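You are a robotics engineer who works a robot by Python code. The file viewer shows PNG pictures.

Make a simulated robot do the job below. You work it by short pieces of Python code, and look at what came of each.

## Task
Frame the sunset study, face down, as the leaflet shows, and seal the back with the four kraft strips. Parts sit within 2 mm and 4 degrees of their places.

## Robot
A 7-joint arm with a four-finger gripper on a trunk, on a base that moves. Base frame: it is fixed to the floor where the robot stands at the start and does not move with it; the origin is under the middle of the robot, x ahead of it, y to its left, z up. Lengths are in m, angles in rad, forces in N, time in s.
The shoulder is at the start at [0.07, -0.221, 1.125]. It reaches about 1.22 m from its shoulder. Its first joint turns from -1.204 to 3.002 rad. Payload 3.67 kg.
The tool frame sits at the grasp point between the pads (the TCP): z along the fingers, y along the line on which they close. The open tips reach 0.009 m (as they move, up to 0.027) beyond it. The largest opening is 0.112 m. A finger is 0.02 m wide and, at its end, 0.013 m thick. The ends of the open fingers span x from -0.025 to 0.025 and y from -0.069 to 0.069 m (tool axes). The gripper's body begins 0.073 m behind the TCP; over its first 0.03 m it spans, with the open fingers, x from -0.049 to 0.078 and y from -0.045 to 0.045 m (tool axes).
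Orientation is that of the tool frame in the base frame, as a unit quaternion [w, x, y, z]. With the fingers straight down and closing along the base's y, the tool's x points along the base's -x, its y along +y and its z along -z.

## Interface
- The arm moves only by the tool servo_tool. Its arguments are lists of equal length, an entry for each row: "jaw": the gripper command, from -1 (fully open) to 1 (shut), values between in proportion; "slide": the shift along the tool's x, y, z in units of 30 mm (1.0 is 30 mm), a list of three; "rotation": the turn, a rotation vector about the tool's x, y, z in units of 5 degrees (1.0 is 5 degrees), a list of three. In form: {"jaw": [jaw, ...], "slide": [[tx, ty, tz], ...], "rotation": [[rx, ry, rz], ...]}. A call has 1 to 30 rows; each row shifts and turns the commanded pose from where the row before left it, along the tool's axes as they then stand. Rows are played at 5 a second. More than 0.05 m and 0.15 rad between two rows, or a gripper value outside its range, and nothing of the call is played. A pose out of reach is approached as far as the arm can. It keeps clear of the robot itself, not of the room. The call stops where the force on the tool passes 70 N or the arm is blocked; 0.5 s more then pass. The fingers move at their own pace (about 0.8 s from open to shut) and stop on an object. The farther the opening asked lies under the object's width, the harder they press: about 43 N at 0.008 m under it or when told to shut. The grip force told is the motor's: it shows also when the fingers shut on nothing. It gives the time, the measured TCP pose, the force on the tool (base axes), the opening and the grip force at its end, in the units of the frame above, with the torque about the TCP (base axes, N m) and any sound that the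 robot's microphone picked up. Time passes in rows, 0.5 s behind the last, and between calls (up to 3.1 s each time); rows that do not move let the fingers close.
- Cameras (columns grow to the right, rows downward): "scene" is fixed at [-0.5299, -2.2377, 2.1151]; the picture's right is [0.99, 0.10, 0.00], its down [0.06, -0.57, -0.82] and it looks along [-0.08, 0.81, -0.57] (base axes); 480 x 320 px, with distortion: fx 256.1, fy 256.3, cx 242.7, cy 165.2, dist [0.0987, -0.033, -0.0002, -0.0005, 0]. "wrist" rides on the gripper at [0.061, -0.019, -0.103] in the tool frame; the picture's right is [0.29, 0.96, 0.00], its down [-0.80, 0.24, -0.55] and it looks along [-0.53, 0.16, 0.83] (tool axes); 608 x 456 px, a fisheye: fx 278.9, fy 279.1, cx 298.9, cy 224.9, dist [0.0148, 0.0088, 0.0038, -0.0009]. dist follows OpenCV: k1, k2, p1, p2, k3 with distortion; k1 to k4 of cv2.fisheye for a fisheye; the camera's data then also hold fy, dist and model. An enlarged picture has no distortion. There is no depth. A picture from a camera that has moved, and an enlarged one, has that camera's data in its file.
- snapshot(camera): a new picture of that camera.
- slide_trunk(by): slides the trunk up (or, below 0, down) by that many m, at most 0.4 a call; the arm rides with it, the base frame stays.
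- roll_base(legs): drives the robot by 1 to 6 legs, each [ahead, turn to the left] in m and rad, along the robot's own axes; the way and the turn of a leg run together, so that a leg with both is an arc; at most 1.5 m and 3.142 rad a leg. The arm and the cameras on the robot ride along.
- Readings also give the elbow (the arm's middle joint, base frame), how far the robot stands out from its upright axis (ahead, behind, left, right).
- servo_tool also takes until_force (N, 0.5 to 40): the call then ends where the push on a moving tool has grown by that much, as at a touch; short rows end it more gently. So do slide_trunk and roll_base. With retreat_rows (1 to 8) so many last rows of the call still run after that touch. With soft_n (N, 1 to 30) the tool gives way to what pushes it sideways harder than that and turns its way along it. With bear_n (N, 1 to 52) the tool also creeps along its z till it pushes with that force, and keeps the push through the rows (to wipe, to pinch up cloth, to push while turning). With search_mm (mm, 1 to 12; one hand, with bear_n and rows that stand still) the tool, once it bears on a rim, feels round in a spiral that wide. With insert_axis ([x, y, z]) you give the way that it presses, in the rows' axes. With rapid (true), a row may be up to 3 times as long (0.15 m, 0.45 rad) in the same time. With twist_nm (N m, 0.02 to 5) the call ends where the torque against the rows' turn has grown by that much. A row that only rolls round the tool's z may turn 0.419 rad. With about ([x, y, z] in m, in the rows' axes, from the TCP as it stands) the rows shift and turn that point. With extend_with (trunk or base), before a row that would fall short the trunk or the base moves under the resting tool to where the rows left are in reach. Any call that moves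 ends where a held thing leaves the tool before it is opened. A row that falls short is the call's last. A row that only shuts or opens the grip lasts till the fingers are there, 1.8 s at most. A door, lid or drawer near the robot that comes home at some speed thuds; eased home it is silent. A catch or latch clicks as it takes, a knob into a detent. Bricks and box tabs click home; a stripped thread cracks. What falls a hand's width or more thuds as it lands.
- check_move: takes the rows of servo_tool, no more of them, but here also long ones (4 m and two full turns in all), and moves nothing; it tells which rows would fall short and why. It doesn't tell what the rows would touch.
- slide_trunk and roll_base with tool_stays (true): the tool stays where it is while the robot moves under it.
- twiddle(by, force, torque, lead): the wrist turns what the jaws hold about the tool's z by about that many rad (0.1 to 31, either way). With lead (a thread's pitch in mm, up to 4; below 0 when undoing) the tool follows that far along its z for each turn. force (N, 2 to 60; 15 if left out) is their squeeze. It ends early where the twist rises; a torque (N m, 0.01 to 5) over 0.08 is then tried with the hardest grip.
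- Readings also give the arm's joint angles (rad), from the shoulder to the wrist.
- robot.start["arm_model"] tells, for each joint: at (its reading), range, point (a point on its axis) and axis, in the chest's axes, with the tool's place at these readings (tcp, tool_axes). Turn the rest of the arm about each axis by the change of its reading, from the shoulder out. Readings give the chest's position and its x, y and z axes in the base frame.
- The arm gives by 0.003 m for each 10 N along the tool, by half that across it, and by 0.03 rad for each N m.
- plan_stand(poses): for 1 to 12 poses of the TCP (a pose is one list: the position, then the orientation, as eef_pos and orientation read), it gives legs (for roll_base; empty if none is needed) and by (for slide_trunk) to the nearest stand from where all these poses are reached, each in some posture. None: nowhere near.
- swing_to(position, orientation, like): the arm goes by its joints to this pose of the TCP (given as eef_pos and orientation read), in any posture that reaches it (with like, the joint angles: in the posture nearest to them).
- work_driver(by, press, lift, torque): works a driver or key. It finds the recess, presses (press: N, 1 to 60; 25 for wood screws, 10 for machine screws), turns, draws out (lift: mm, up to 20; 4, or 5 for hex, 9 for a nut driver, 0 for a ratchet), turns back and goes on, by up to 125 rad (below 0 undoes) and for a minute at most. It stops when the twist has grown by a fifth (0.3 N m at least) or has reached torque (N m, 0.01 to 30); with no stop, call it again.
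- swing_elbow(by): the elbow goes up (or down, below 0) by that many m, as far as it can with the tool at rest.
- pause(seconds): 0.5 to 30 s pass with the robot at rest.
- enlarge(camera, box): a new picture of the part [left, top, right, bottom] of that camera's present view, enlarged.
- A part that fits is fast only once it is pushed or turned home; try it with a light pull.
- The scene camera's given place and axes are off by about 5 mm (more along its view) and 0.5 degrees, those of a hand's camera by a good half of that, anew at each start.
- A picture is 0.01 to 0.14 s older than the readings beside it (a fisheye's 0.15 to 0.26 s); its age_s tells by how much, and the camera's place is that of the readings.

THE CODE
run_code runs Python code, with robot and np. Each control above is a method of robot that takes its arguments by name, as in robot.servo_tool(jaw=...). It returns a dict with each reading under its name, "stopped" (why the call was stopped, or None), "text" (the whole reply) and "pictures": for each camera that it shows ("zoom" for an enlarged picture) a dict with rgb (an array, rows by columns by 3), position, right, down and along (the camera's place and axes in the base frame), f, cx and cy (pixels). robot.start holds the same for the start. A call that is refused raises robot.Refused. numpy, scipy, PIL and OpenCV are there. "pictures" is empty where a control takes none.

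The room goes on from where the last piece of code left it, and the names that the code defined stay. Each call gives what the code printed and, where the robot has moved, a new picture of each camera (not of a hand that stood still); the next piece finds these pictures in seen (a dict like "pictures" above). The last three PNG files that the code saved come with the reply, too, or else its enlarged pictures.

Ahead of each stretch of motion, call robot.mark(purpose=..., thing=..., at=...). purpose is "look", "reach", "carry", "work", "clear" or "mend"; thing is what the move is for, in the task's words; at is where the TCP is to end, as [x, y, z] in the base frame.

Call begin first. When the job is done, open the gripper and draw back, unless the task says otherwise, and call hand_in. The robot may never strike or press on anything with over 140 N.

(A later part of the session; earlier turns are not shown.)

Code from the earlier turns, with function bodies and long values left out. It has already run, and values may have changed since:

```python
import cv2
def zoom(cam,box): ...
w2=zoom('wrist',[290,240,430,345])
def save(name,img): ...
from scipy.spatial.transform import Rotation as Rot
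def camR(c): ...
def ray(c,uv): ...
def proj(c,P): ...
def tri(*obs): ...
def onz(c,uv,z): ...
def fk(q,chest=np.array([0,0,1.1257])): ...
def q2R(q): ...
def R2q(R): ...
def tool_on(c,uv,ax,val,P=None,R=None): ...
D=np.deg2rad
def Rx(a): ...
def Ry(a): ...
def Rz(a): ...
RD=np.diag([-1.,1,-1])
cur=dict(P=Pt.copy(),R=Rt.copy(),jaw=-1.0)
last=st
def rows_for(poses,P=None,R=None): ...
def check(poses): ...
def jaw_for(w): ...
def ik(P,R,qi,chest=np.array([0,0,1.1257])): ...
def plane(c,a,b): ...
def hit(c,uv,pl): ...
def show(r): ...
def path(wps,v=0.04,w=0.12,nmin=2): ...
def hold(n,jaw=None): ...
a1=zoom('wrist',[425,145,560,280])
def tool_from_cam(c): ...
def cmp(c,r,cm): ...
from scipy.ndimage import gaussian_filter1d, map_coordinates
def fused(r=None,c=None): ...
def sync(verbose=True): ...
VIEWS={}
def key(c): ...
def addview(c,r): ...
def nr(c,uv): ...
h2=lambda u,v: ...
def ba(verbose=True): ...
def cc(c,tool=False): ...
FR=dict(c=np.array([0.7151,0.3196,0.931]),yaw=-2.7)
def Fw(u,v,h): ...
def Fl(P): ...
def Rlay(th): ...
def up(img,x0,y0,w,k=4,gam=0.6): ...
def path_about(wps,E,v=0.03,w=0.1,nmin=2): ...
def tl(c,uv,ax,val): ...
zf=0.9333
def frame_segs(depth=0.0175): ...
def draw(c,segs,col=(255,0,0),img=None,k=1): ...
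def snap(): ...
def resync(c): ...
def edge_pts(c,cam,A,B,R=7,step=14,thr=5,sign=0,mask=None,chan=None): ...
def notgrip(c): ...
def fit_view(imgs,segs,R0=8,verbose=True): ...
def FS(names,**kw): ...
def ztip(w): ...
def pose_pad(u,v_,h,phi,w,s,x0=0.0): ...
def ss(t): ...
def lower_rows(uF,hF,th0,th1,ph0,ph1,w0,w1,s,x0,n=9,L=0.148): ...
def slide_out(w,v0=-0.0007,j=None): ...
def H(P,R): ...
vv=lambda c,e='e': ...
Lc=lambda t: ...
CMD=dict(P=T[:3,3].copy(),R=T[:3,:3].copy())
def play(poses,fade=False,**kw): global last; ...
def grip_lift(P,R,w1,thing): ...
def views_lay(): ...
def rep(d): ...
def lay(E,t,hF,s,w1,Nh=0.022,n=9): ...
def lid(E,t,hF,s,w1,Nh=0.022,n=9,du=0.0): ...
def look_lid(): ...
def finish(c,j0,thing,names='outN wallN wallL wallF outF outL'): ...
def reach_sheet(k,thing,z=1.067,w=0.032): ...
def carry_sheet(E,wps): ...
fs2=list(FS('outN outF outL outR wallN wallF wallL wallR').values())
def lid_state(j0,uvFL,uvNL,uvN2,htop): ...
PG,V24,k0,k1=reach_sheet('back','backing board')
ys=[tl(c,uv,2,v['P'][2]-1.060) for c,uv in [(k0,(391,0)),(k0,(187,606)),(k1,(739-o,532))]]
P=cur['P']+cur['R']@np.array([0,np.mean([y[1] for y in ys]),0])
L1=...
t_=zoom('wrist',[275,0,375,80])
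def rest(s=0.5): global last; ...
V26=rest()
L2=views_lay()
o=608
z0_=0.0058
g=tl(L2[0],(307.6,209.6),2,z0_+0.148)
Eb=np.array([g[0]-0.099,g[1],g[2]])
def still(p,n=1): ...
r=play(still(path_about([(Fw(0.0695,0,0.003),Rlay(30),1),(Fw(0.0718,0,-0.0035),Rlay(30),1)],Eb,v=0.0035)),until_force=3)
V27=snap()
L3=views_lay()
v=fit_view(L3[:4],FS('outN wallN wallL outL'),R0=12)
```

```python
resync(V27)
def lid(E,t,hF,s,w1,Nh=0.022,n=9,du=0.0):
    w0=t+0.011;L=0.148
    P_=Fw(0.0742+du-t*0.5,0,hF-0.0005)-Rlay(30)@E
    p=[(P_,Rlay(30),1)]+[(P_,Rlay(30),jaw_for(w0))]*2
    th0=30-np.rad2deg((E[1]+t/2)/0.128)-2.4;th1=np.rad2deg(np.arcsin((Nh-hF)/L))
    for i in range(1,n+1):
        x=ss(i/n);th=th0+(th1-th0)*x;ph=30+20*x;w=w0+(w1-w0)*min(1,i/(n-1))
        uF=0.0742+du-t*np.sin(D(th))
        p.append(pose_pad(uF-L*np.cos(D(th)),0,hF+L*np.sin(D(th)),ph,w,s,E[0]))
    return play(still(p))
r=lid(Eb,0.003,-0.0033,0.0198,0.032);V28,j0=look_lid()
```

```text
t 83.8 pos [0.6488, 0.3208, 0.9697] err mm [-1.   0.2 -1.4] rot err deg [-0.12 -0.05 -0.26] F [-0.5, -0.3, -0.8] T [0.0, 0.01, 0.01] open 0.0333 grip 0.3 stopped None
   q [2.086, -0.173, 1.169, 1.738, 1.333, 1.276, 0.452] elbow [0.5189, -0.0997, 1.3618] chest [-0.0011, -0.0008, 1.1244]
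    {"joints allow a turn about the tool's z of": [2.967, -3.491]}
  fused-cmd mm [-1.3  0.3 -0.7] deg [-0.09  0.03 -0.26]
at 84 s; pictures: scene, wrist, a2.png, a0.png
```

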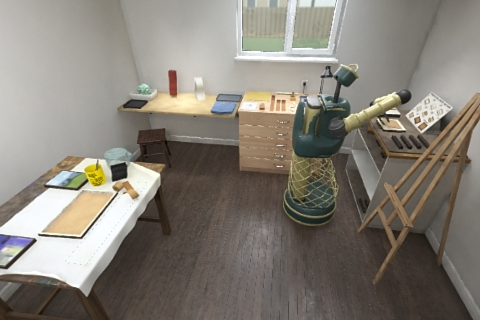

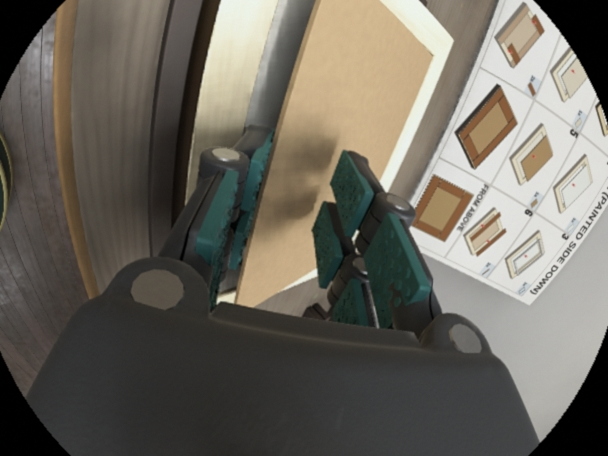

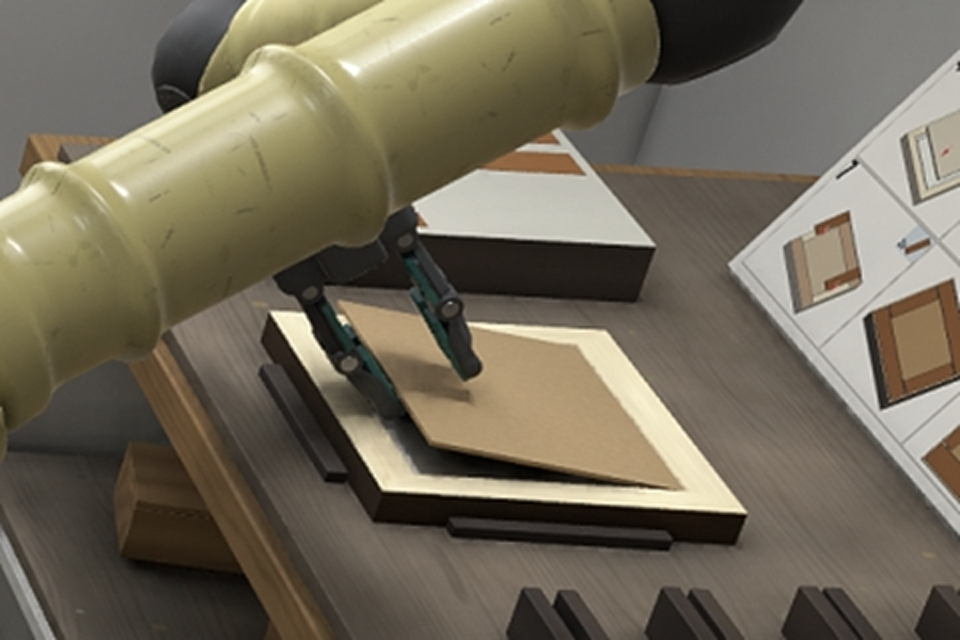

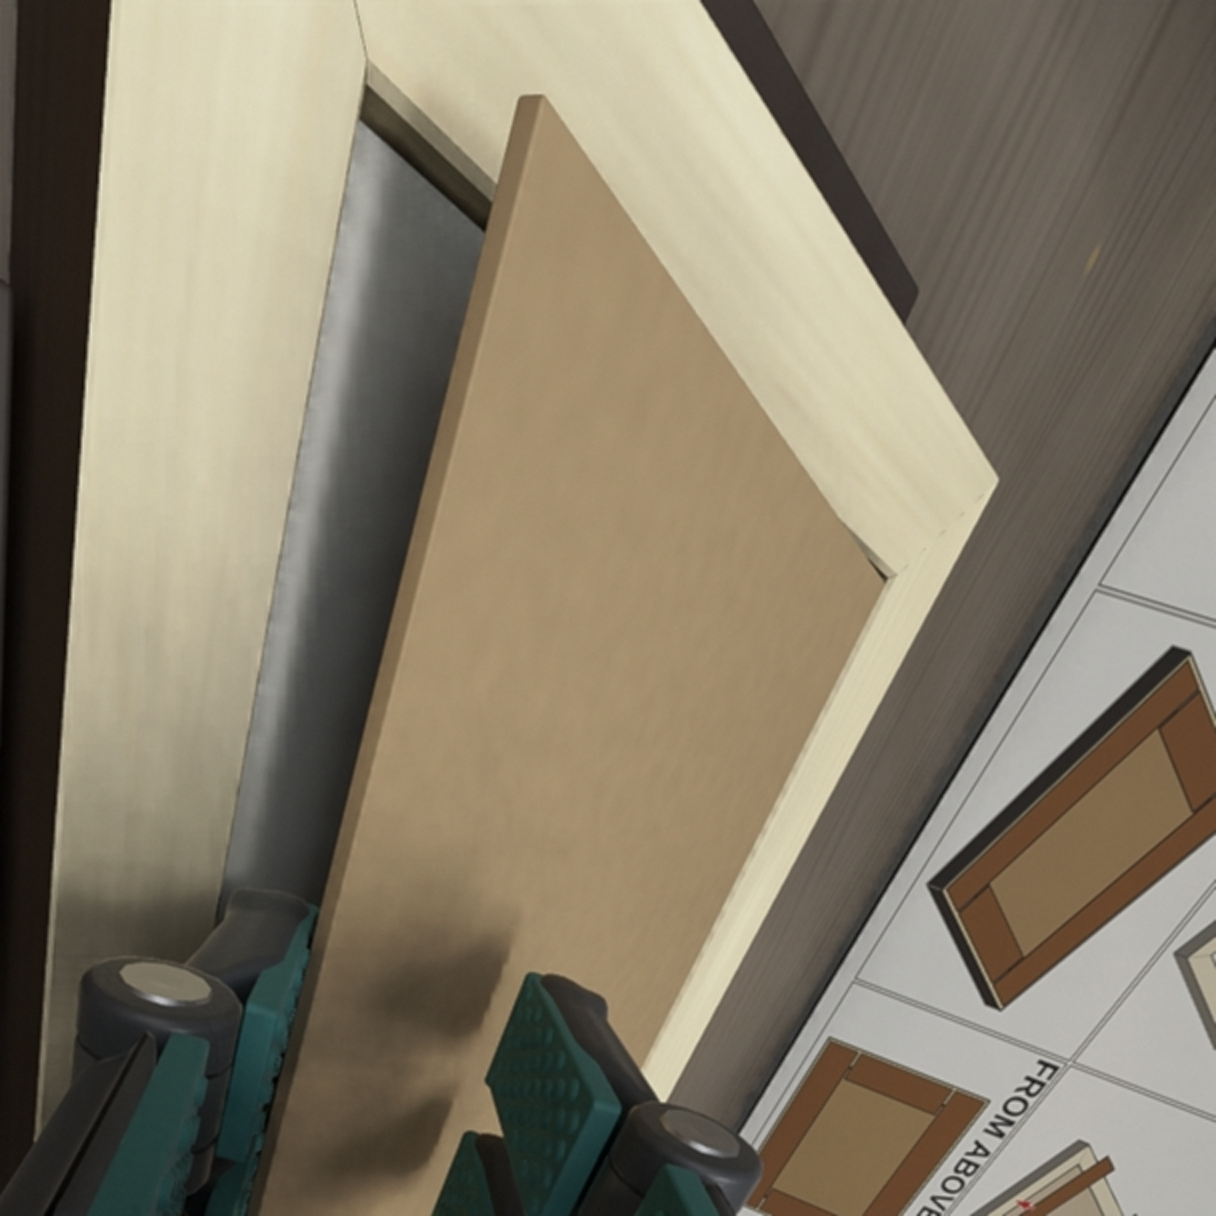

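```python
def lid_state(j0,uvFL,uvNL,uvN2,htop):
    v=fit_view([j0],FS('outN wallN wallL outF outL'));cam=cc(j0)
    F_=onz(cam,h2(*uvFL),zf+htop);o_,d=ray(cam,h2(*uvNL))
    ts_=np.linspace(0.07,0.135,3000);i=np.argmin(abs(np.linalg.norm(o_+ts_[:,None]*d-F_,axis=1)-0.148))
    N_=o_+ts_[i]*d;print('FL',Fl(F_),'NL by length',Fl(N_),Fl(onz(cam,h2(*uvN2),N_[2])))
lid_state(j0,(888,581),(544,96),(262,1214),-0.0003)
```

```text
view fit d mm [ 0.37 -0.61  0.37] deg [-0.02  0.17  0.02]
   {'outN': (38, 0.09), 'wallN': (21, -0.53), 'wallL': (3, -0.07), 'outF': (24, 0.01), 'outL': (19, -0.04)}
FL [ 0.0741  0.0992 -0.0003] NL by length [-0.0722  0.0981  0.0222] [-0.0717 -0.0227  0.0222]
at 84 s; pictures: none, as the robot has not moved
```

```python
V29,j1=finish(V28,j0,'backing board','outN wallN wallL outF outL')
chk=zoom('wrist',[205,235,345,325]);save('a1.png',chk['rgb'])
```

```text
view fit d mm [ 0.37 -0.61  0.37] deg [-0.01  0.16  0.02]
   {'outN': (38, 0.16), 'wallN': (22, -0.3), 'wallL': (3, 0.11), 'outF': (24, 0.09), 'outL': (19, -0.05)}
tip [-0.0609 -0.0028  0.0061]
t 86.2 pos [0.634, 0.3219, 0.9777] err mm [-0.3 -0.   1.2] rot err deg [0.16 0.15 0.25] F [0.1, 0.3, -0.4] T [0.0, 0.02, 0.01] open 0.0333 grip 0.0 stopped None
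   q [2.053, -0.129, 1.236, 1.71, 1.487, 1.269, 0.328] elbow [0.5305, -0.1195, 1.3488] chest [-0.001, -0.0007, 1.1244]
    {"joints allow a turn about the tool's z of": [2.618, -3.316]}
  fused-cmd mm [-0.2 -0.5  1.7] deg [0.21 0.14 0.17]
at 86 s; pictures: scene, wrist, a2.png, a0.png, a1.png
```

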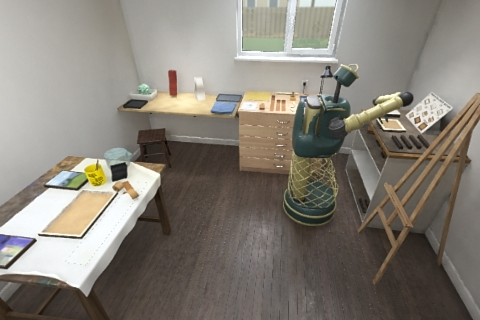

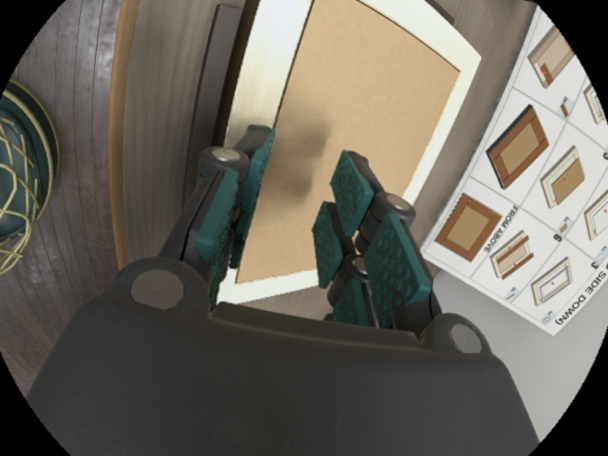

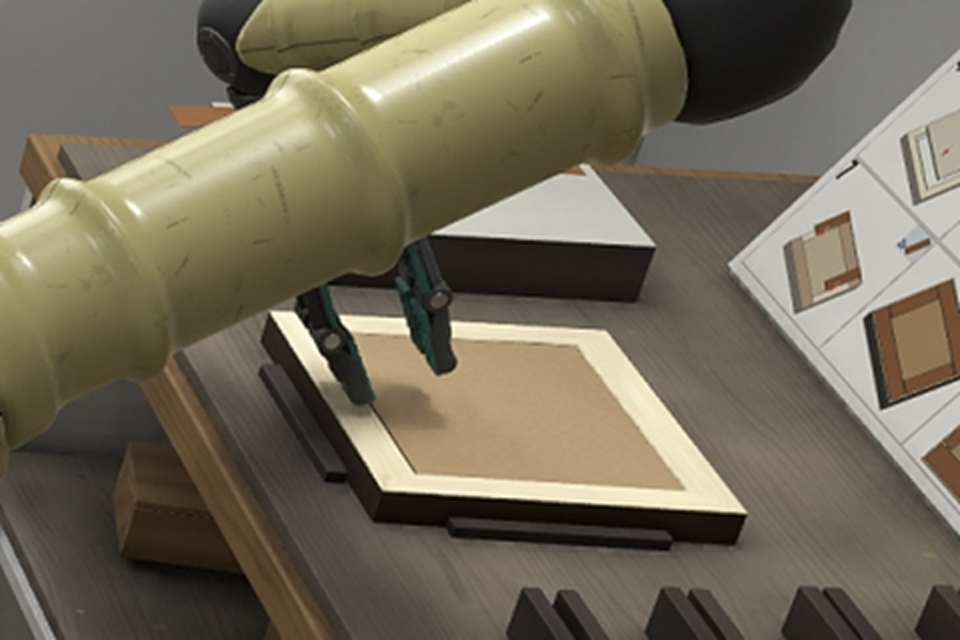

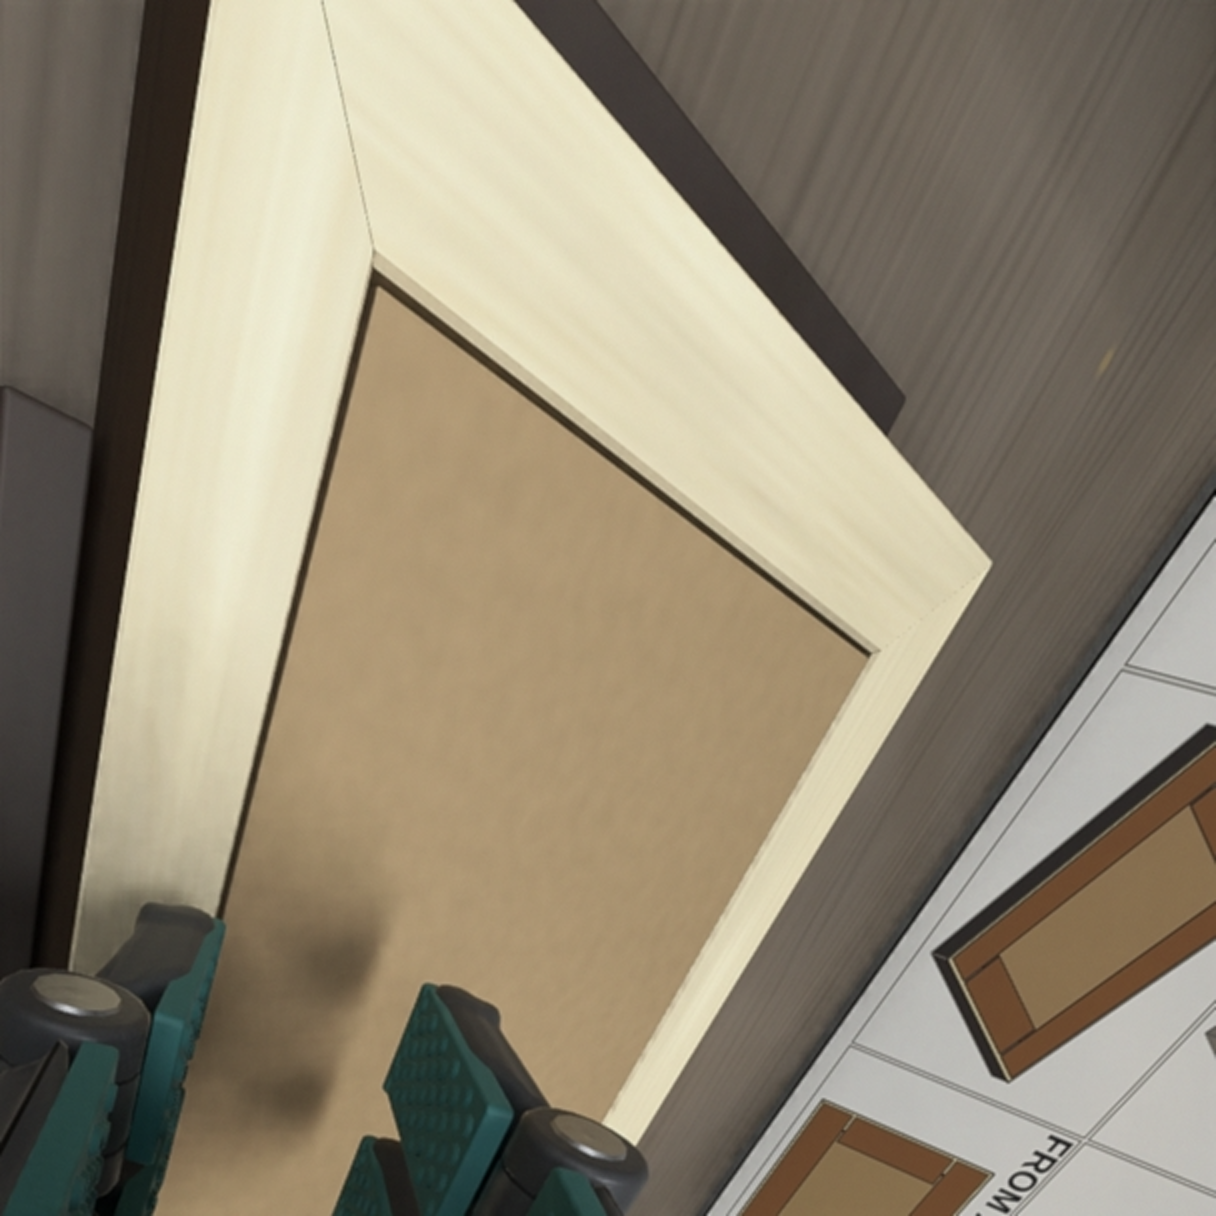

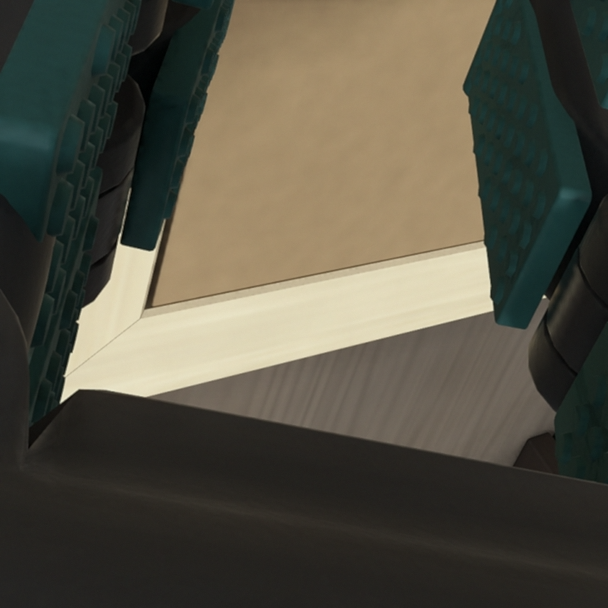

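```python
zs=0.9525
ST=[]
for a,b in [((121,146),(198,143)),((233,141),(311,137)),((349,135.5),(429,132)),((464,130),(545,127))]:
    A,B=onz(cc(a1),a,zs),onz(cc(a1),b,zs);ST.append((A+B)/2);print(A,B,np.linalg.norm(A-B),Fl((A+B)/2))
print('s2 far',Fl(onz(cc(a1),(155,347),zs)),Fl(onz(cc(a1),(221,345),zs)),'blk',Fl(onz(cc(a1),(85,209),zs)),Fl(onz(cc(a1),(521,188),zs)))
print('s3,s4 edges',Fl(onz(cc(a1),(218,408),zs)),Fl(onz(cc(a1),(267,429),zs)),Fl(onz(cc(a1),(284,441),zs)),Fl(onz(cc(a1),(322,479),zs)))
RS=Rz(FR['yaw']-180)@RD;RL=Rz(FR['yaw']-90)@RD
poses=[(ST[3]+[0,0,0.024],RS),(Fw(0.078,-0.121,0.028),RL),(ST[2]+[0,0,0.024],RS),(Fw(-0.078,-0.121,0.028),RL),(ST[0]+[0,0,0.024],RS),(Fw(-0.057,-0.103,0.028),RS),(Fw(-0.057,0.103,0.028),RS)]
print(robot.plan_stand(poses=[[float(x) for x in p]+R2q(R) for p,R in poses])['text'])
qn=np.array(last['joint angles'])
for hd in (35,45,55,65):
    print('heading',hd);q=qn.copy()
    q,e=ik(np.array([0.62,0.48,1.05]),Rz(-135)@RD,q)
    for h in np.linspace(0,hd,8): q,e=ik(Rz(-h)@np.array([0.62,0.48,1.05]),Rz(-h-135)@RD,q)
    for p,R in poses:
        q,e=ik(Rz(-hd)@p,Rz(-hd)@R,q);print('  ',q.round(2),round(e,3),(Rz(hd)@fk(q)[2][3]).round(3))
```

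```text
[0.6292 0.5516 0.9525] [0.6312 0.5871 0.9525] 0.03559050530749536 [-0.0959  0.2452  0.0192]
[0.6319 0.6032 0.9525] [0.6335 0.6388 0.9525] 0.035676840127695245 [-0.0958  0.2968  0.0192]
[0.6345 0.6562 0.9525] [0.6365 0.6927 0.9525] 0.03652136611340848 [-0.0956  0.3503  0.0192]
[0.6371 0.7085 0.9525] [0.6393 0.7453 0.9525] 0.03694209798749891 [-0.0954  0.4029  0.0192]
s2 far [0.0188 0.2817 0.0192] [0.0194 0.3181 0.0192] blk [-0.0654  0.2194  0.0192] [-0.0655  0.4287  0.0192]
s3,s4 edges [0.0645 0.3338 0.0192] [0.0825 0.3699 0.0192] [0.0928 0.3844 0.0192] [0.1266 0.423  0.0192]
legs: [[0.0, 0.983], [0.2704, 0.0], [0.0, -0.721]]
by: 0.0
heading 35
   [ 1.74 -0.23  1.27  0.55  1.95  1.54  1.4 ] 0.001 [0.502 0.265 1.2  ]
   [ 1.87  0.92  1.28  1.76  1.74  1.49 -0.1 ] 0.0 [ 0.68  -0.273  1.217]
   [ 1.79 -0.05  1.28  0.89  1.93  1.48  1.54] 0.0 [0.566 0.199 1.227]
   [1.89 0.92 1.31 2.09 1.74 1.47 0.22] 0.0 [ 0.678 -0.274  1.225]
   [1.85 0.19 1.27 1.3  1.91 1.42 1.69] 0.0 [0.631 0.092 1.259]
   [1.98 0.87 1.19 2.02 1.78 1.4  1.74] 0.0 [ 0.676 -0.256  1.256]
   [1.88 0.48 1.25 1.62 1.84 1.39 1.73] 0.0 [ 0.68 -0.05  1.26]
heading 45
   [1.79 0.07 1.23 0.85 1.95 1.48 1.55] 0.0 [0.571 0.251 1.228]
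   [ 1.94  1.17  1.23  1.86  1.71  1.53 -0.07] 0.0 [ 0.693 -0.277  1.199]
   [1.83 0.21 1.24 1.08 1.92 1.45 1.64] 0.0 [0.613 0.196 1.244]
   [1.95 1.16 1.25 2.18 1.71 1.51 0.25] 0.0 [ 0.694 -0.274  1.205]
   [1.88 0.43 1.23 1.44 1.88 1.41 1.77] 0.0 [0.667 0.094 1.263]
   [2.01 1.12 1.18 2.11 1.73 1.48 1.78] 0.0 [ 0.696 -0.258  1.222]
   [1.9  0.72 1.24 1.73 1.79 1.42 1.79] 0.0 [ 0.71  -0.049  1.247]
heading 55
   [1.83 0.34 1.19 1.05 1.93 1.45 1.65] 0.0 [0.618 0.248 1.242]
   [ 1.97  1.43  1.24  1.94  1.65  1.62 -0.06] 0.0 [ 0.699 -0.277  1.157]
   [1.83 0.47 1.26 1.25 1.85 1.47 1.74] 0.0 [0.657 0.195 1.237]
   [1.93 1.42 1.32 2.26 1.68 1.62 0.27] 0.0 [ 0.701 -0.273  1.157]
   [1.84 0.68 1.31 1.56 1.78 1.48 1.85] 0.0 [0.705 0.095 1.232]
   [1.92 1.39 1.32 2.19 1.67 1.61 1.81] 0.0 [ 0.706 -0.258  1.161]
   [1.83 0.98 1.34 1.84 1.71 1.52 1.85] 0.0 [ 0.737 -0.05   1.201]
heading 65
   [1.87 0.6  1.17 1.22 1.88 1.45 1.73] 0.0 [0.655 0.248 1.245]
   [ 1.95  1.69  1.35  2.    1.59  1.73 -0.07] 0.0 [ 0.692 -0.271  1.108]
   [1.79 0.74 1.36 1.39 1.74 1.54 1.81] 0.0 [0.693 0.196 1.207]
   [1.85 1.69 1.45 2.32 1.65 1.71 0.26] 0.0 [ 0.693 -0.27   1.115]
   [1.78 0.94 1.42 1.67 1.69 1.58 1.91] 0.0 [0.731 0.099 1.19 ]
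   [1.81 1.65 1.47 2.26 1.65 1.69 1.8 ] 0.0 [ 0.7   -0.255  1.121]
   [1.76 1.23 1.46 1.93 1.65 1.61 1.88] 0.0 [ 0.75  -0.047  1.16 ]
at 86 s; pictures: scene, wrist
```

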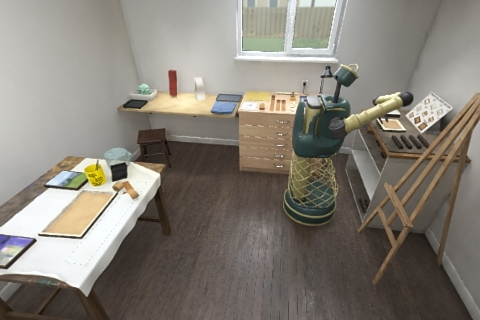

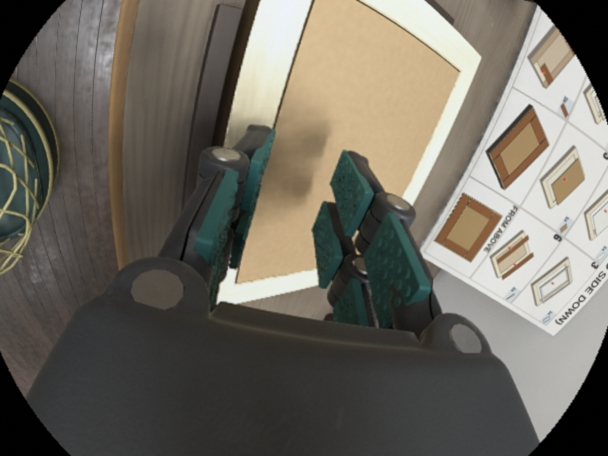

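```python
def fused(r=None,c=None):
    r=last if r is None else r
    if c is None: c=robot.snapshot(camera='wrist')['pictures']['wrist']
    Pc,Rc=tool_from_cam(c);Pe,Re=np.array(r['eef_pos']),q2R(r['orientation'])
    Pf,Rf,_=fk(np.array(r['joint angles']),np.zeros(3));A=np.array(r['chest axes']).T
    u_,s_,vt=np.linalg.svd(A);A=u_@vt
    Pf=A@Pf+np.array(r['chest position']);Rf=A@Rf
    return (Pc*0.5+Pe*0.33+Pf*0.17),Rot.from_matrix([Rc,Re,Rf]).mean([0.5,0.33,0.17]).as_matrix(),c
robot.mark(purpose='reach',thing='long kraft strip',at=[float(x) for x in ST[3]+[0,0,0.024]])
j=jaw_for(0.042)
r=play(path([([0.64,0.345,1.02],Rz(-5)@Rlay(70),jaw_for(0.036)),([0.66,0.46,1.06],Rz(-120)@RD,j)],v=0.035,w=0.11),fade=True)
last=robot.roll_base(legs=[[0.0,float(D(42))]],tool_stays=True);show(last);print(last['text'])
```

```text
t 88.5 pos [0.6592, 0.4603, 1.0613] err mm [-0.8  0.3  1.3] rot err deg [0.1  0.06 0.  ] F [0.2, 0.3, 0.5] T [0.0, -0.01, 0.0] open 0.0401 grip 0.0 stopped None
   q [1.929, -0.374, 1.433, 0.99, 1.998, 1.536, 0.284] elbow [0.5131, -0.0014, 1.2858] chest [-0.001, -0.0009, 1.1244]
    {"joints allow a turn about the tool's z of": [0.349, -3.316]}
t 95.4 pos [0.6592, 0.4623, 1.0622] err mm [-0.8  2.3  2.2] rot err deg [0.2  0.11 0.26] F [0.4, 0.1, 0.2] T [0.03, -0.02, 0.0] open 0.0401 grip 0.1 stopped None
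   q [2.019, 0.559, 1.234, 1.585, 1.946, 1.48, 0.628] elbow [0.6751, -0.0188, 1.3109] chest [-0.0007, -0.0008, 1.1236]
t: 95.4
eef_pos: [0.6592, 0.4623, 1.0622]
orientation: [-0.002, 0.865, 0.502, 0.0]
wrist_force: [0.4, 0.1, 0.2]
ft_torque: [0.03, -0.02, 0.0]
opening: 0.0401
grip_force: 0.1
joint angles: [2.019, 0.559, 1.234, 1.585, 1.946, 1.48, 0.628]
elbow: [0.6751, -0.0188, 1.3109]
trunk travel left (down, up): [-0.572, 0.268]
robot x, y, heading: [-0.0031, 0.0023, 0.736]
stands out: [0.876, 0.28, 0.3, 0.561]
chest position: [-0.0007, -0.0008, 1.1236]
chest axes: [[0.7416, 0.6708, -0.0003], [-0.6708, 0.7416, 0.0004], [0.0005, 0.0, 1.0]]
at 95 s; pictures: scene, wrist
```

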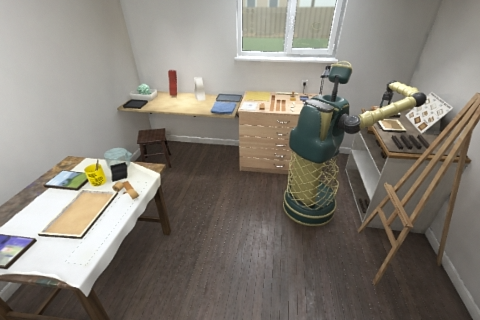

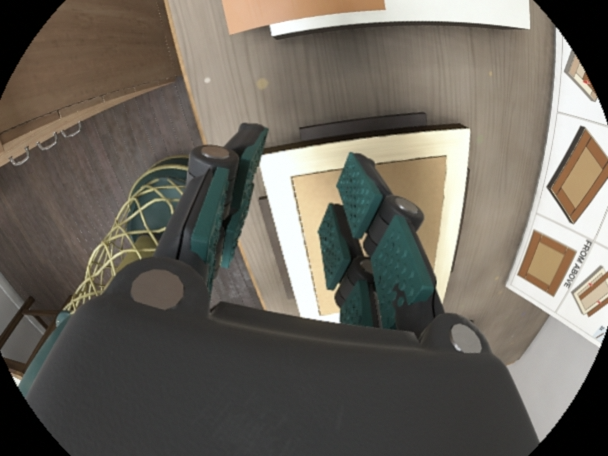

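```python
V30=snap()
m0=zoom('wrist',[245,115,365,235]);m1=zoom('wrist',[385,105,495,215]);m2=zoom('wrist',[250,220,360,330]);m3=zoom('wrist',[205,0,405,60])
v=fit_view([m0,m1,m2],FS('outN outL outF wallL'),R0=10)
save('a0.png',np.vstack([np.hstack([draw(m0,fs2),draw(m1,fs2)]),np.hstack([draw(m2,fs2),m3['rgb']])]))
```

```text
fused-cmd mm [-0.9  1.7  1.6] deg [0.19 0.07 0.25]
  view fit d mm [-0.48 -0.89 -0.49] deg [0.   0.04 0.08]
   {'outN': (61, 0.03), 'outL': (66, -0.23), 'outF': (30, -0.0), 'wallL': (37, 0.4)}
at 95 s; pictures: a0.png
```

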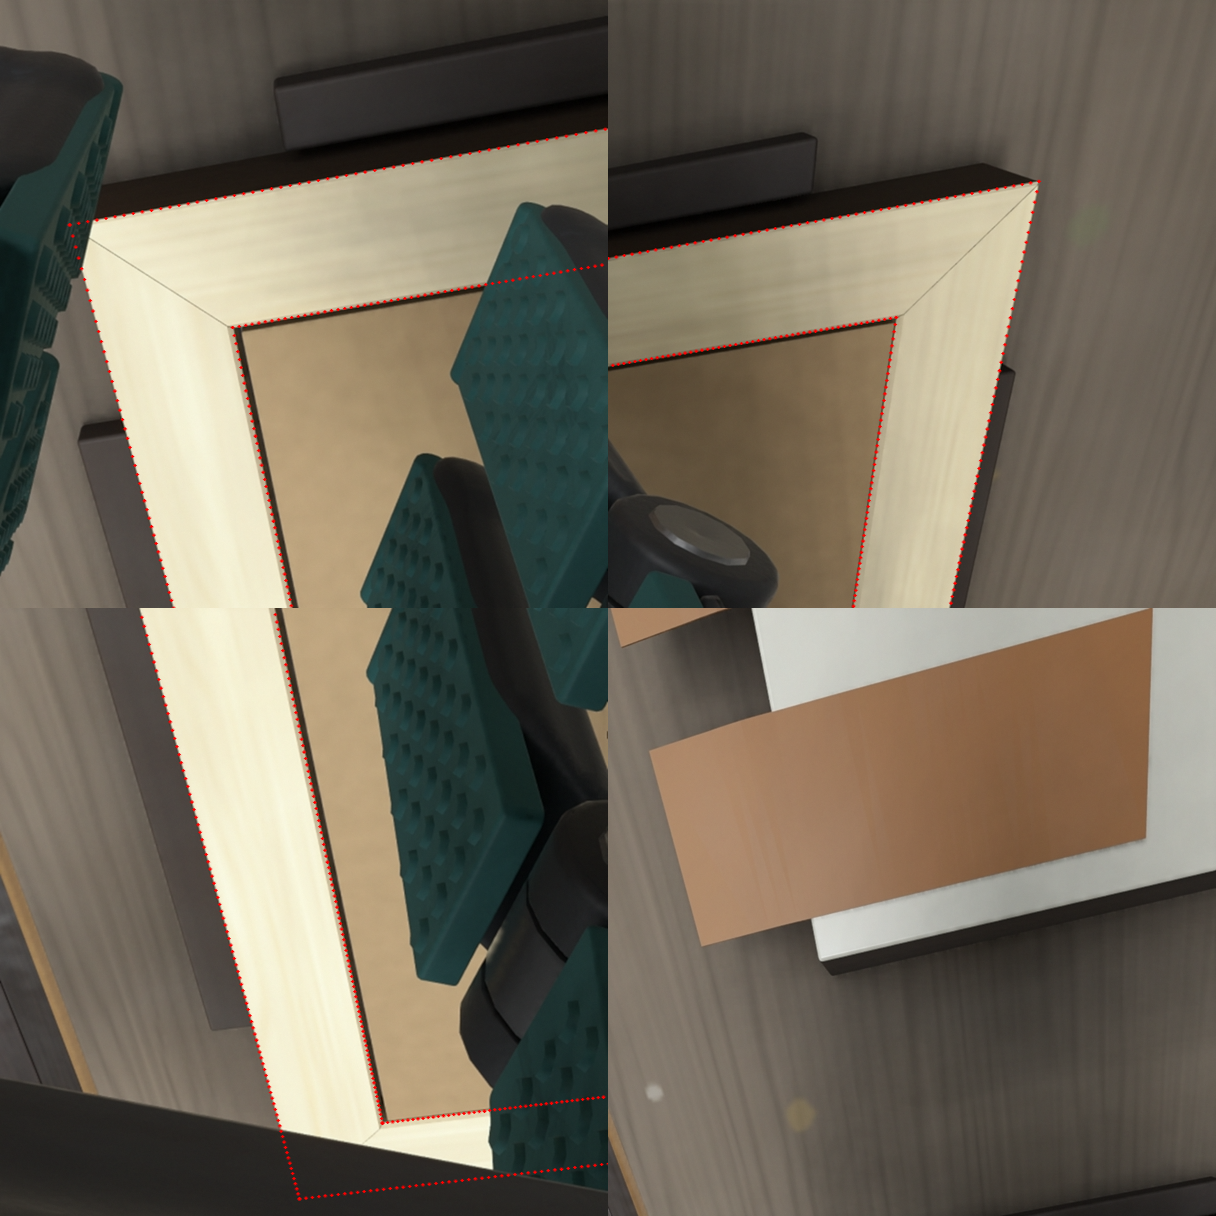

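```python
o=608
n0=zoom('wrist',[215,0,315,45]);n1=zoom('wrist',[300,0,400,35]);n2=zoom('wrist',[150,0,480,30])
s_=zoom('scene',[372,100,408,124])
save('a0.png',np.vstack([np.hstack([n0['rgb'],n1['rgb']]),np.hstack([n2['rgb'],m3['rgb']])]));save('a1.png',cv2.resize(s_['rgb'],None,fx=2,fy=2,interpolation=cv2.INTER_CUBIC))
def col_edges(img,xs,y0,y1):
    g=img[...,0].astype(float)-img[...,2];out=[]
    for x in xs:
        p=g[:,x-1:x+2].mean(1);d=np.abs(gaussian_filter1d(p,1.0,order=1));a,b=int(y0(x)),int(y1(x));a=max(a,1)
        i=a+np.argmax(d[a:b]);out.append((x,i+0.5*(d[i-1]-d[i+1])/(d[i-1]-2*d[i]+d[i+1])))
    return np.array(out)
xs=range(46,530,8)
top=col_edges(m3['rgb'],xs,lambda x:143-0.283*(x-42)-14,lambda x:143-0.283*(x-42)+12)
print(np.array([Fl(onz(cc(m3),p,zs))[:2]*1000 for p in top]).round(2).T)
print(Fl(tri((cc(m3),(702-o,946-o)),(cc(a1),(121,146)),(cc(w2),(211,230)))[0]),Fl(tri((cc(m3),(650-o,751-o)),(cc(a1),(198,143)),(cc(w2),(281,248)))[0]),Fl(tri((cc(m3),(1146-o,838-o)),(cc(w2),(121,382)))[0]),Fl(tri((cc(m3),(819-o,961-o)),(cc(a1),(85,209)),(cc(w2),(168,271)))[0]))
im=m3['rgb'][:360].astype(float).mean(2);d=cv2.GaussianBlur(im,(0,0),1.5);d=d-cv2.GaussianBlur(d,(0,0),8)
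save('a2.png',cv2.resize(np.clip(128+d*50,0,255),None,fx=2,fy=2))
```

```text
[[-93.29 -91.32 -89.36 -87.41 -85.46 -83.51 -81.58 -79.65 -77.72 -75.79 -73.89 -71.99 -70.1  -68.22 -66.35 -64.5  -62.64 -60.78 -58.93 -57.07 -55.23
  -53.39 -51.55 -49.72 -47.9  -46.08 -44.26 -42.45 -40.65 -38.84 -37.05 -35.25 -33.46 -31.68 -29.9  -28.12 -26.35 -24.58 -22.82 -21.06 -19.3  -17.55
  -15.81 -14.06 -12.32 -10.59  -8.86  -7.14  -5.41  -3.7   -1.98  -0.27   1.43   3.13   4.83   6.52   8.21   9.89  11.58  13.25  14.92]
 [264.5  264.57 264.65 264.71 264.79 264.87 264.93 265.   265.09 265.18 265.22 265.27 265.3  265.31 265.31 265.24 265.25 265.25 265.26 265.28 265.28
  265.28 265.3  265.31 265.3  265.3  265.31 265.3  265.29 265.31 265.29 265.3  265.31 265.3  265.31 265.3  265.31 265.32 265.31 265.32 265.31 265.31
  265.3  265.32 265.32 265.31 265.32 265.32 265.31 265.33 265.33 265.32 265.33 265.34 265.34 265.34 265.35 265.34 265.34 265.36 265.36]]
[-0.0951  0.2295  0.0161] [-0.0949  0.2656  0.016 ] [0.0191 0.2299 0.0178] [-0.065   0.2206  0.0178]
at 95 s; pictures: a0.png, a1.png, a2.png
```

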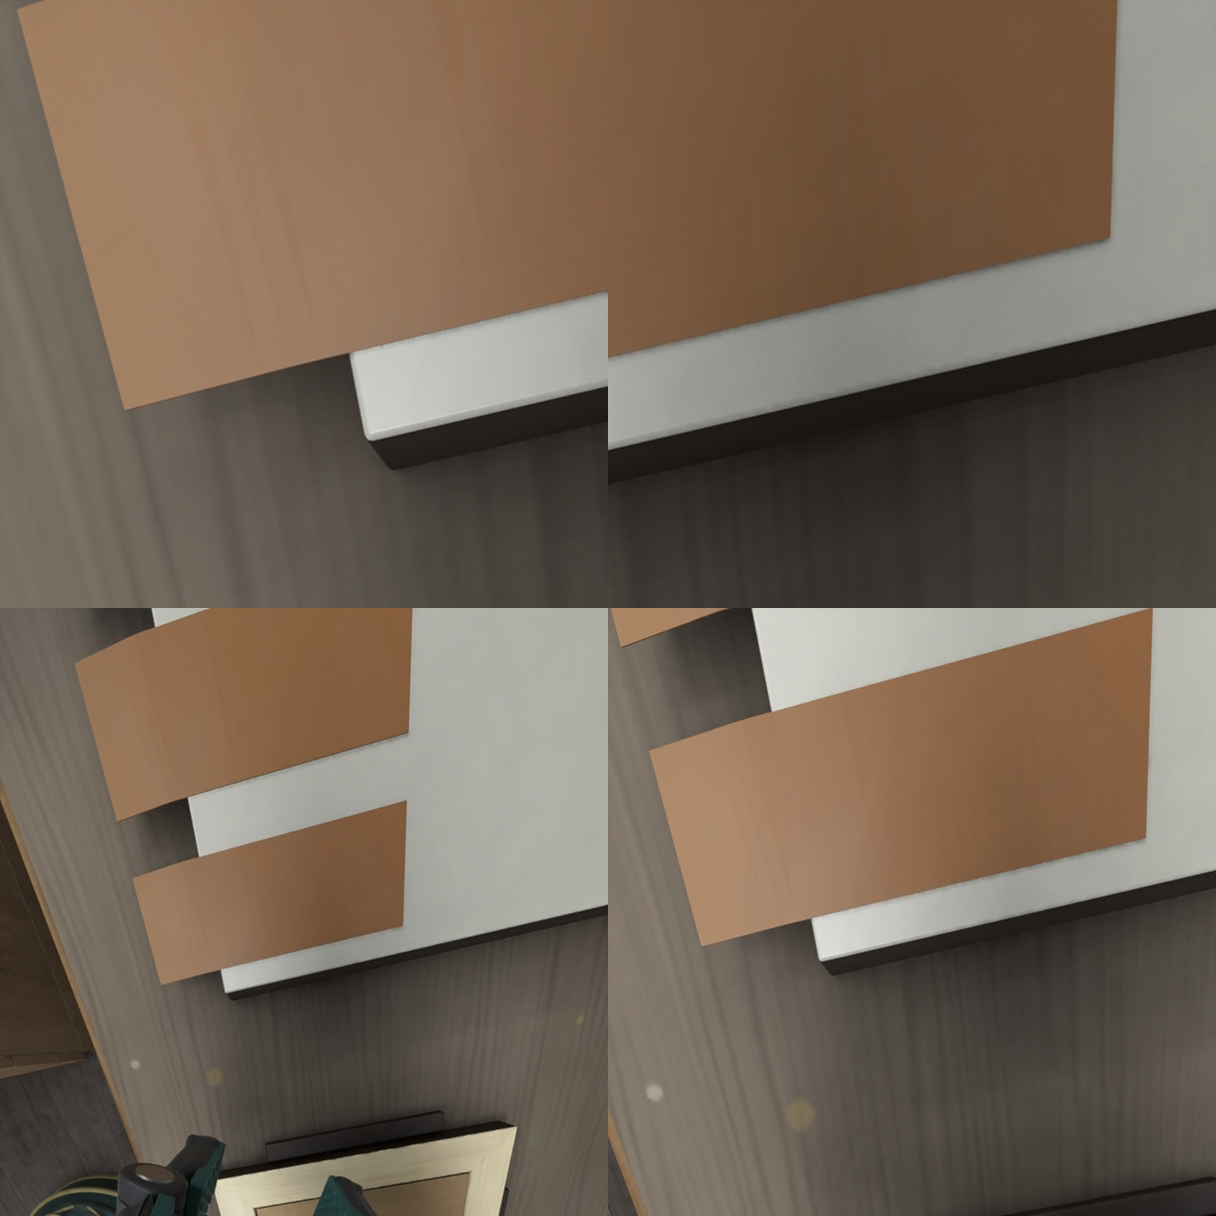

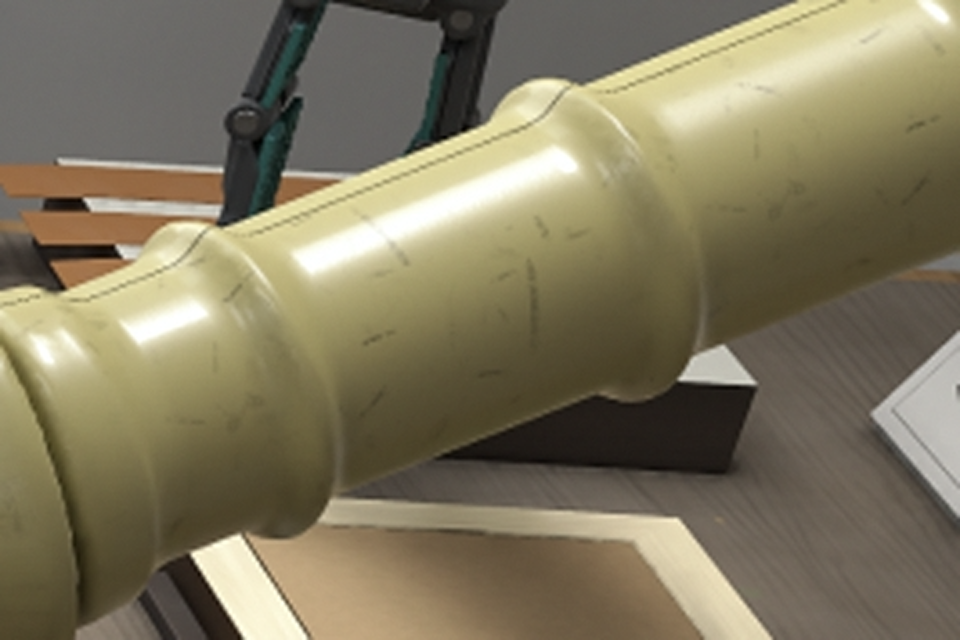

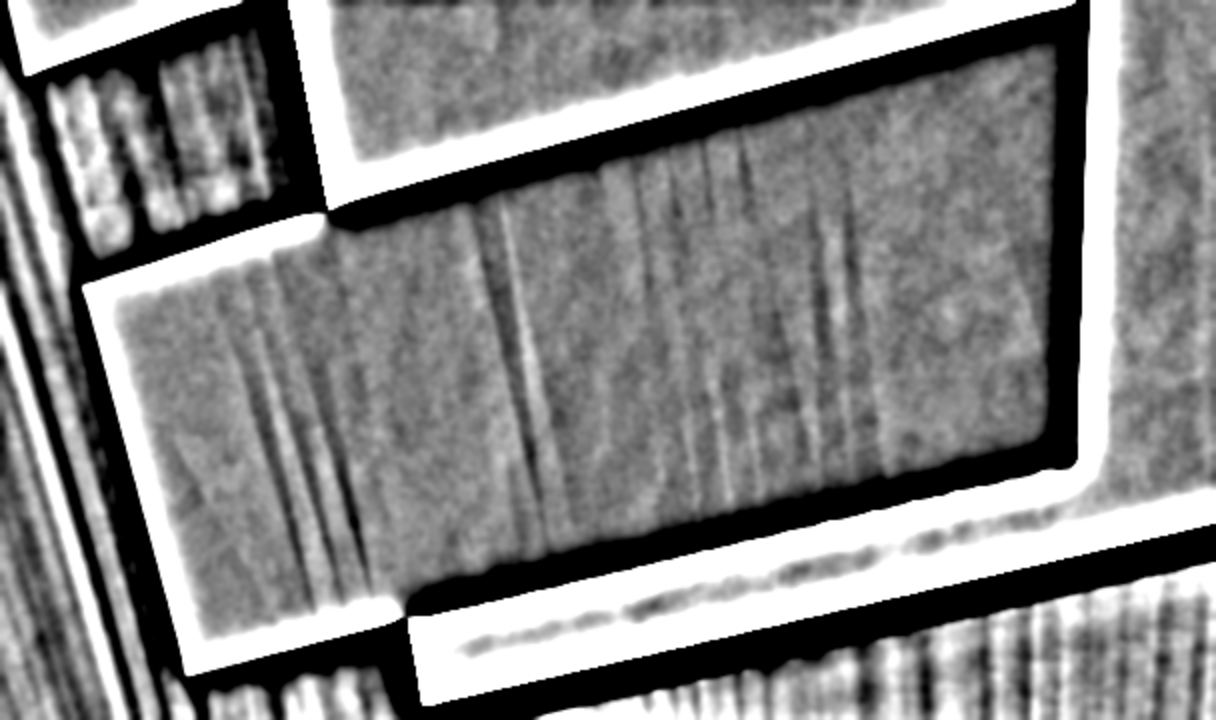

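```python
hs=0.018
TIP=np.array([0,0,0.025])
def Rt_(phi,yw=0): return Rz(yw)@Rlay(phi)
def tp(u,v_,h,phi,yw=0): R=Rt_(phi,yw);return (Fw(u,v_,h)-R@TIP,R)
def check(poses):
    r=robot.check_move(**rows_for([(p[0],p[1],0) for p in poses],CMD['P'],CMD['R']));print(r['text'])
for vs in (0.3515,0.4035):
    seq=[tp(-0.12,0.27,0.07,55,-12),tp(-0.11,vs,0.025,20),tp(-0.08,vs,0.021,20),tp(-0.02,vs,0.12,45),tp(0.05,vs,0.22,45),tp(0.06,vs,0.265,45),tp(0.07,0.2,0.265,60,45),tp(0.078,0.08,0.24,60,90),tp(0.078,-0.04,0.13,50,90),tp(0.078,-0.105,0.012,45,90),tp(-0.078,-0.105,0.012,45,90),tp(-0.078,-0.11,0.0,90,90)]
    check(seq)
    q=np.array(last['joint angles'])
    for p,R in seq:
        q,e=ik(Rz(-42.1)@p,Rz(-42.1)@R,q);print('  ',q.round(2),round(e,3),(Rz(42.1)@fk(q)[2][3]).round(3),(Rz(42.1)@fk(q)[2][5]).round(3))
print([Fl(onz(cc(n2),(a,b-608),zf+h_)) for a,b,h_ in [(409,733,0.018),(403,926,0.018),(407,800,0.018),(118,821,0.016),(75,663,0.016)]])
```

```text
every row is in reach
   [2.04 0.11 1.06 1.44 1.61 1.57 0.62] 0.0 [0.566 0.181 1.347] [0.471 0.631 1.205]
   [ 1.99 -0.2   0.78  1.34  1.22  1.59  0.7 ] 0.0 [0.466 0.292 1.308] [0.39  0.687 1.043]
   [ 1.98 -0.17  0.76  1.31  1.2   1.56  0.68] 0.0 [0.478 0.287 1.302] [0.42  0.686 1.039]
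   [2.03 0.03 0.99 1.18 1.45 1.46 0.28] 0.0 [0.544 0.212 1.338] [0.537 0.68  1.228]
   [2.07 0.05 1.02 0.99 1.48 1.47 0.06] 0.0 [0.542 0.201 1.357] [0.607 0.677 1.328]
   [ 2.09  0.03  1.03  0.91  1.5   1.49 -0.02] 0.0 [0.533 0.202 1.368] [0.617 0.676 1.373]
   [ 2.15  0.57  1.24  1.45  1.66  1.28 -0.72] 0.0 [ 0.658 -0.044  1.365] [0.703 0.433 1.412]
   [ 2.03  0.89  1.42  1.59  1.91  1.25 -1.66] 0.0 [ 0.694 -0.186  1.279] [0.79  0.273 1.387]
   [ 1.93  1.24  1.39  1.9   1.83  0.99 -1.72] 0.0 [ 0.665 -0.345  1.192] [0.783 0.118 1.252]
   [ 1.81  1.42  1.3   2.01  1.79  0.76 -1.87] 0.0 [ 0.626 -0.418  1.143] [0.779 0.037 1.12 ]
   [ 1.81  1.46  1.3   2.35  1.46  0.75 -1.42] 0.0 [ 0.613 -0.436  1.138] [0.623 0.045 1.12 ]
   [ 1.97  1.06  1.22  2.14  1.73  1.47 -1.32] 0.0 [ 0.692 -0.262  1.224] [0.631 0.214 1.18 ]
every row is in reach
   [2.04 0.11 1.06 1.44 1.61 1.57 0.62] 0.0 [0.566 0.181 1.347] [0.471 0.631 1.205]
   [ 1.93 -0.27  0.76  1.14  1.23  1.56  0.6 ] 0.0 [0.441 0.32  1.275] [0.392 0.739 1.043]
   [ 1.92 -0.25  0.75  1.11  1.21  1.53  0.58] 0.0 [0.452 0.316 1.269] [0.422 0.738 1.039]
   [ 1.97 -0.07  0.99  0.96  1.47  1.46  0.19] 0.0 [0.513 0.258 1.307] [0.539 0.732 1.228]
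   [ 1.99 -0.09  1.02  0.72  1.5   1.47 -0.06] 0.0 [0.505 0.259 1.319] [0.609 0.729 1.328]
   [ 2.   -0.11  1.03  0.61  1.51  1.49 -0.15] 0.0 [0.491 0.267 1.324] [0.619 0.728 1.373]
   [ 2.14  0.57  1.24  1.45  1.65  1.28 -0.72] 0.0 [ 0.658 -0.043  1.364] [0.703 0.433 1.412]
   [ 2.03  0.89  1.43  1.59  1.91  1.26 -1.66] 0.0 [ 0.694 -0.186  1.277] [0.79  0.273 1.387]
   [ 1.93  1.24  1.39  1.9   1.83  0.99 -1.72] 0.0 [ 0.665 -0.345  1.191] [0.783 0.118 1.252]
   [ 1.8   1.42  1.31  2.01  1.79  0.76 -1.87] 0.0 [ 0.626 -0.418  1.143] [0.779 0.037 1.12 ]
   [ 1.8   1.46  1.31  2.35  1.46  0.75 -1.42] 0.0 [ 0.613 -0.436  1.138] [0.623 0.045 1.12 ]
   [ 1.96  1.06  1.22  2.14  1.73  1.47 -1.32] 0.0 [ 0.692 -0.262  1.223] [0.631 0.214 1.18 ]
[array([0.0193, 0.2815, 0.018 ]), array([0.0192, 0.2293, 0.018 ]), array([0.0193, 0.2657, 0.018 ]), array([-0.0948,  0.2814,  0.016 ]), array([-0.0951,  0.3175,  0.016 ])]
at 95 s; pictures: scene, wrist
```

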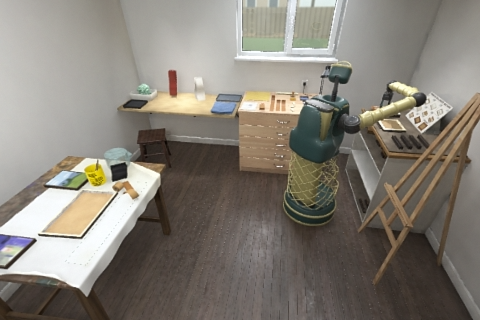

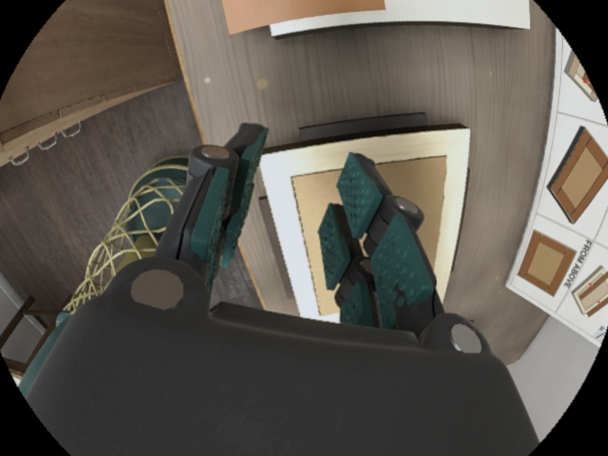

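```python
resync(V30)
vs=0.3515;j=jaw_for(0.026)
robot.mark(purpose='reach',thing='long kraft strip',at=[float(x) for x in tp(-0.08,vs,0.021,20)[0]])
p=path_about([(Fw(-0.112,0.26,0.07),Rt_(55,-12),j),(Fw(-0.112,vs,0.024),Rt_(20),j)],TIP,v=0.03,w=0.11)
r=play(still(p),fade=True);V31=snap()
t0=zoom('wrist',[215,90,385,260]);t1=zoom('wrist',[240,0,440,140])
save('a0.png',np.hstack([t0['rgb'],t1['rgb']]))
```

```text
t 98.6 pos [0.593, 0.6805, 0.97] err mm [-2.7  3.   4.1] rot err deg [0.28 0.05 0.34] F [-0.1, 0.8, 0.7] T [0.01, 0.01, -0.01] open 0.0259 grip 0.1 stopped None
   q [2.0, -0.201, 0.778, 1.34, 1.222, 1.592, 0.7] elbow [0.4632, 0.2938, 1.3109] chest [-0.001, -0.0008, 1.1237]
    {"joints allow a turn about the tool's z of": [2.618, -3.665]}
  fused-cmd mm [-3.1  2.5  4.5] deg [0.34 0.08 0.3 ]
at 99 s; pictures: scene, wrist, a0.png
```

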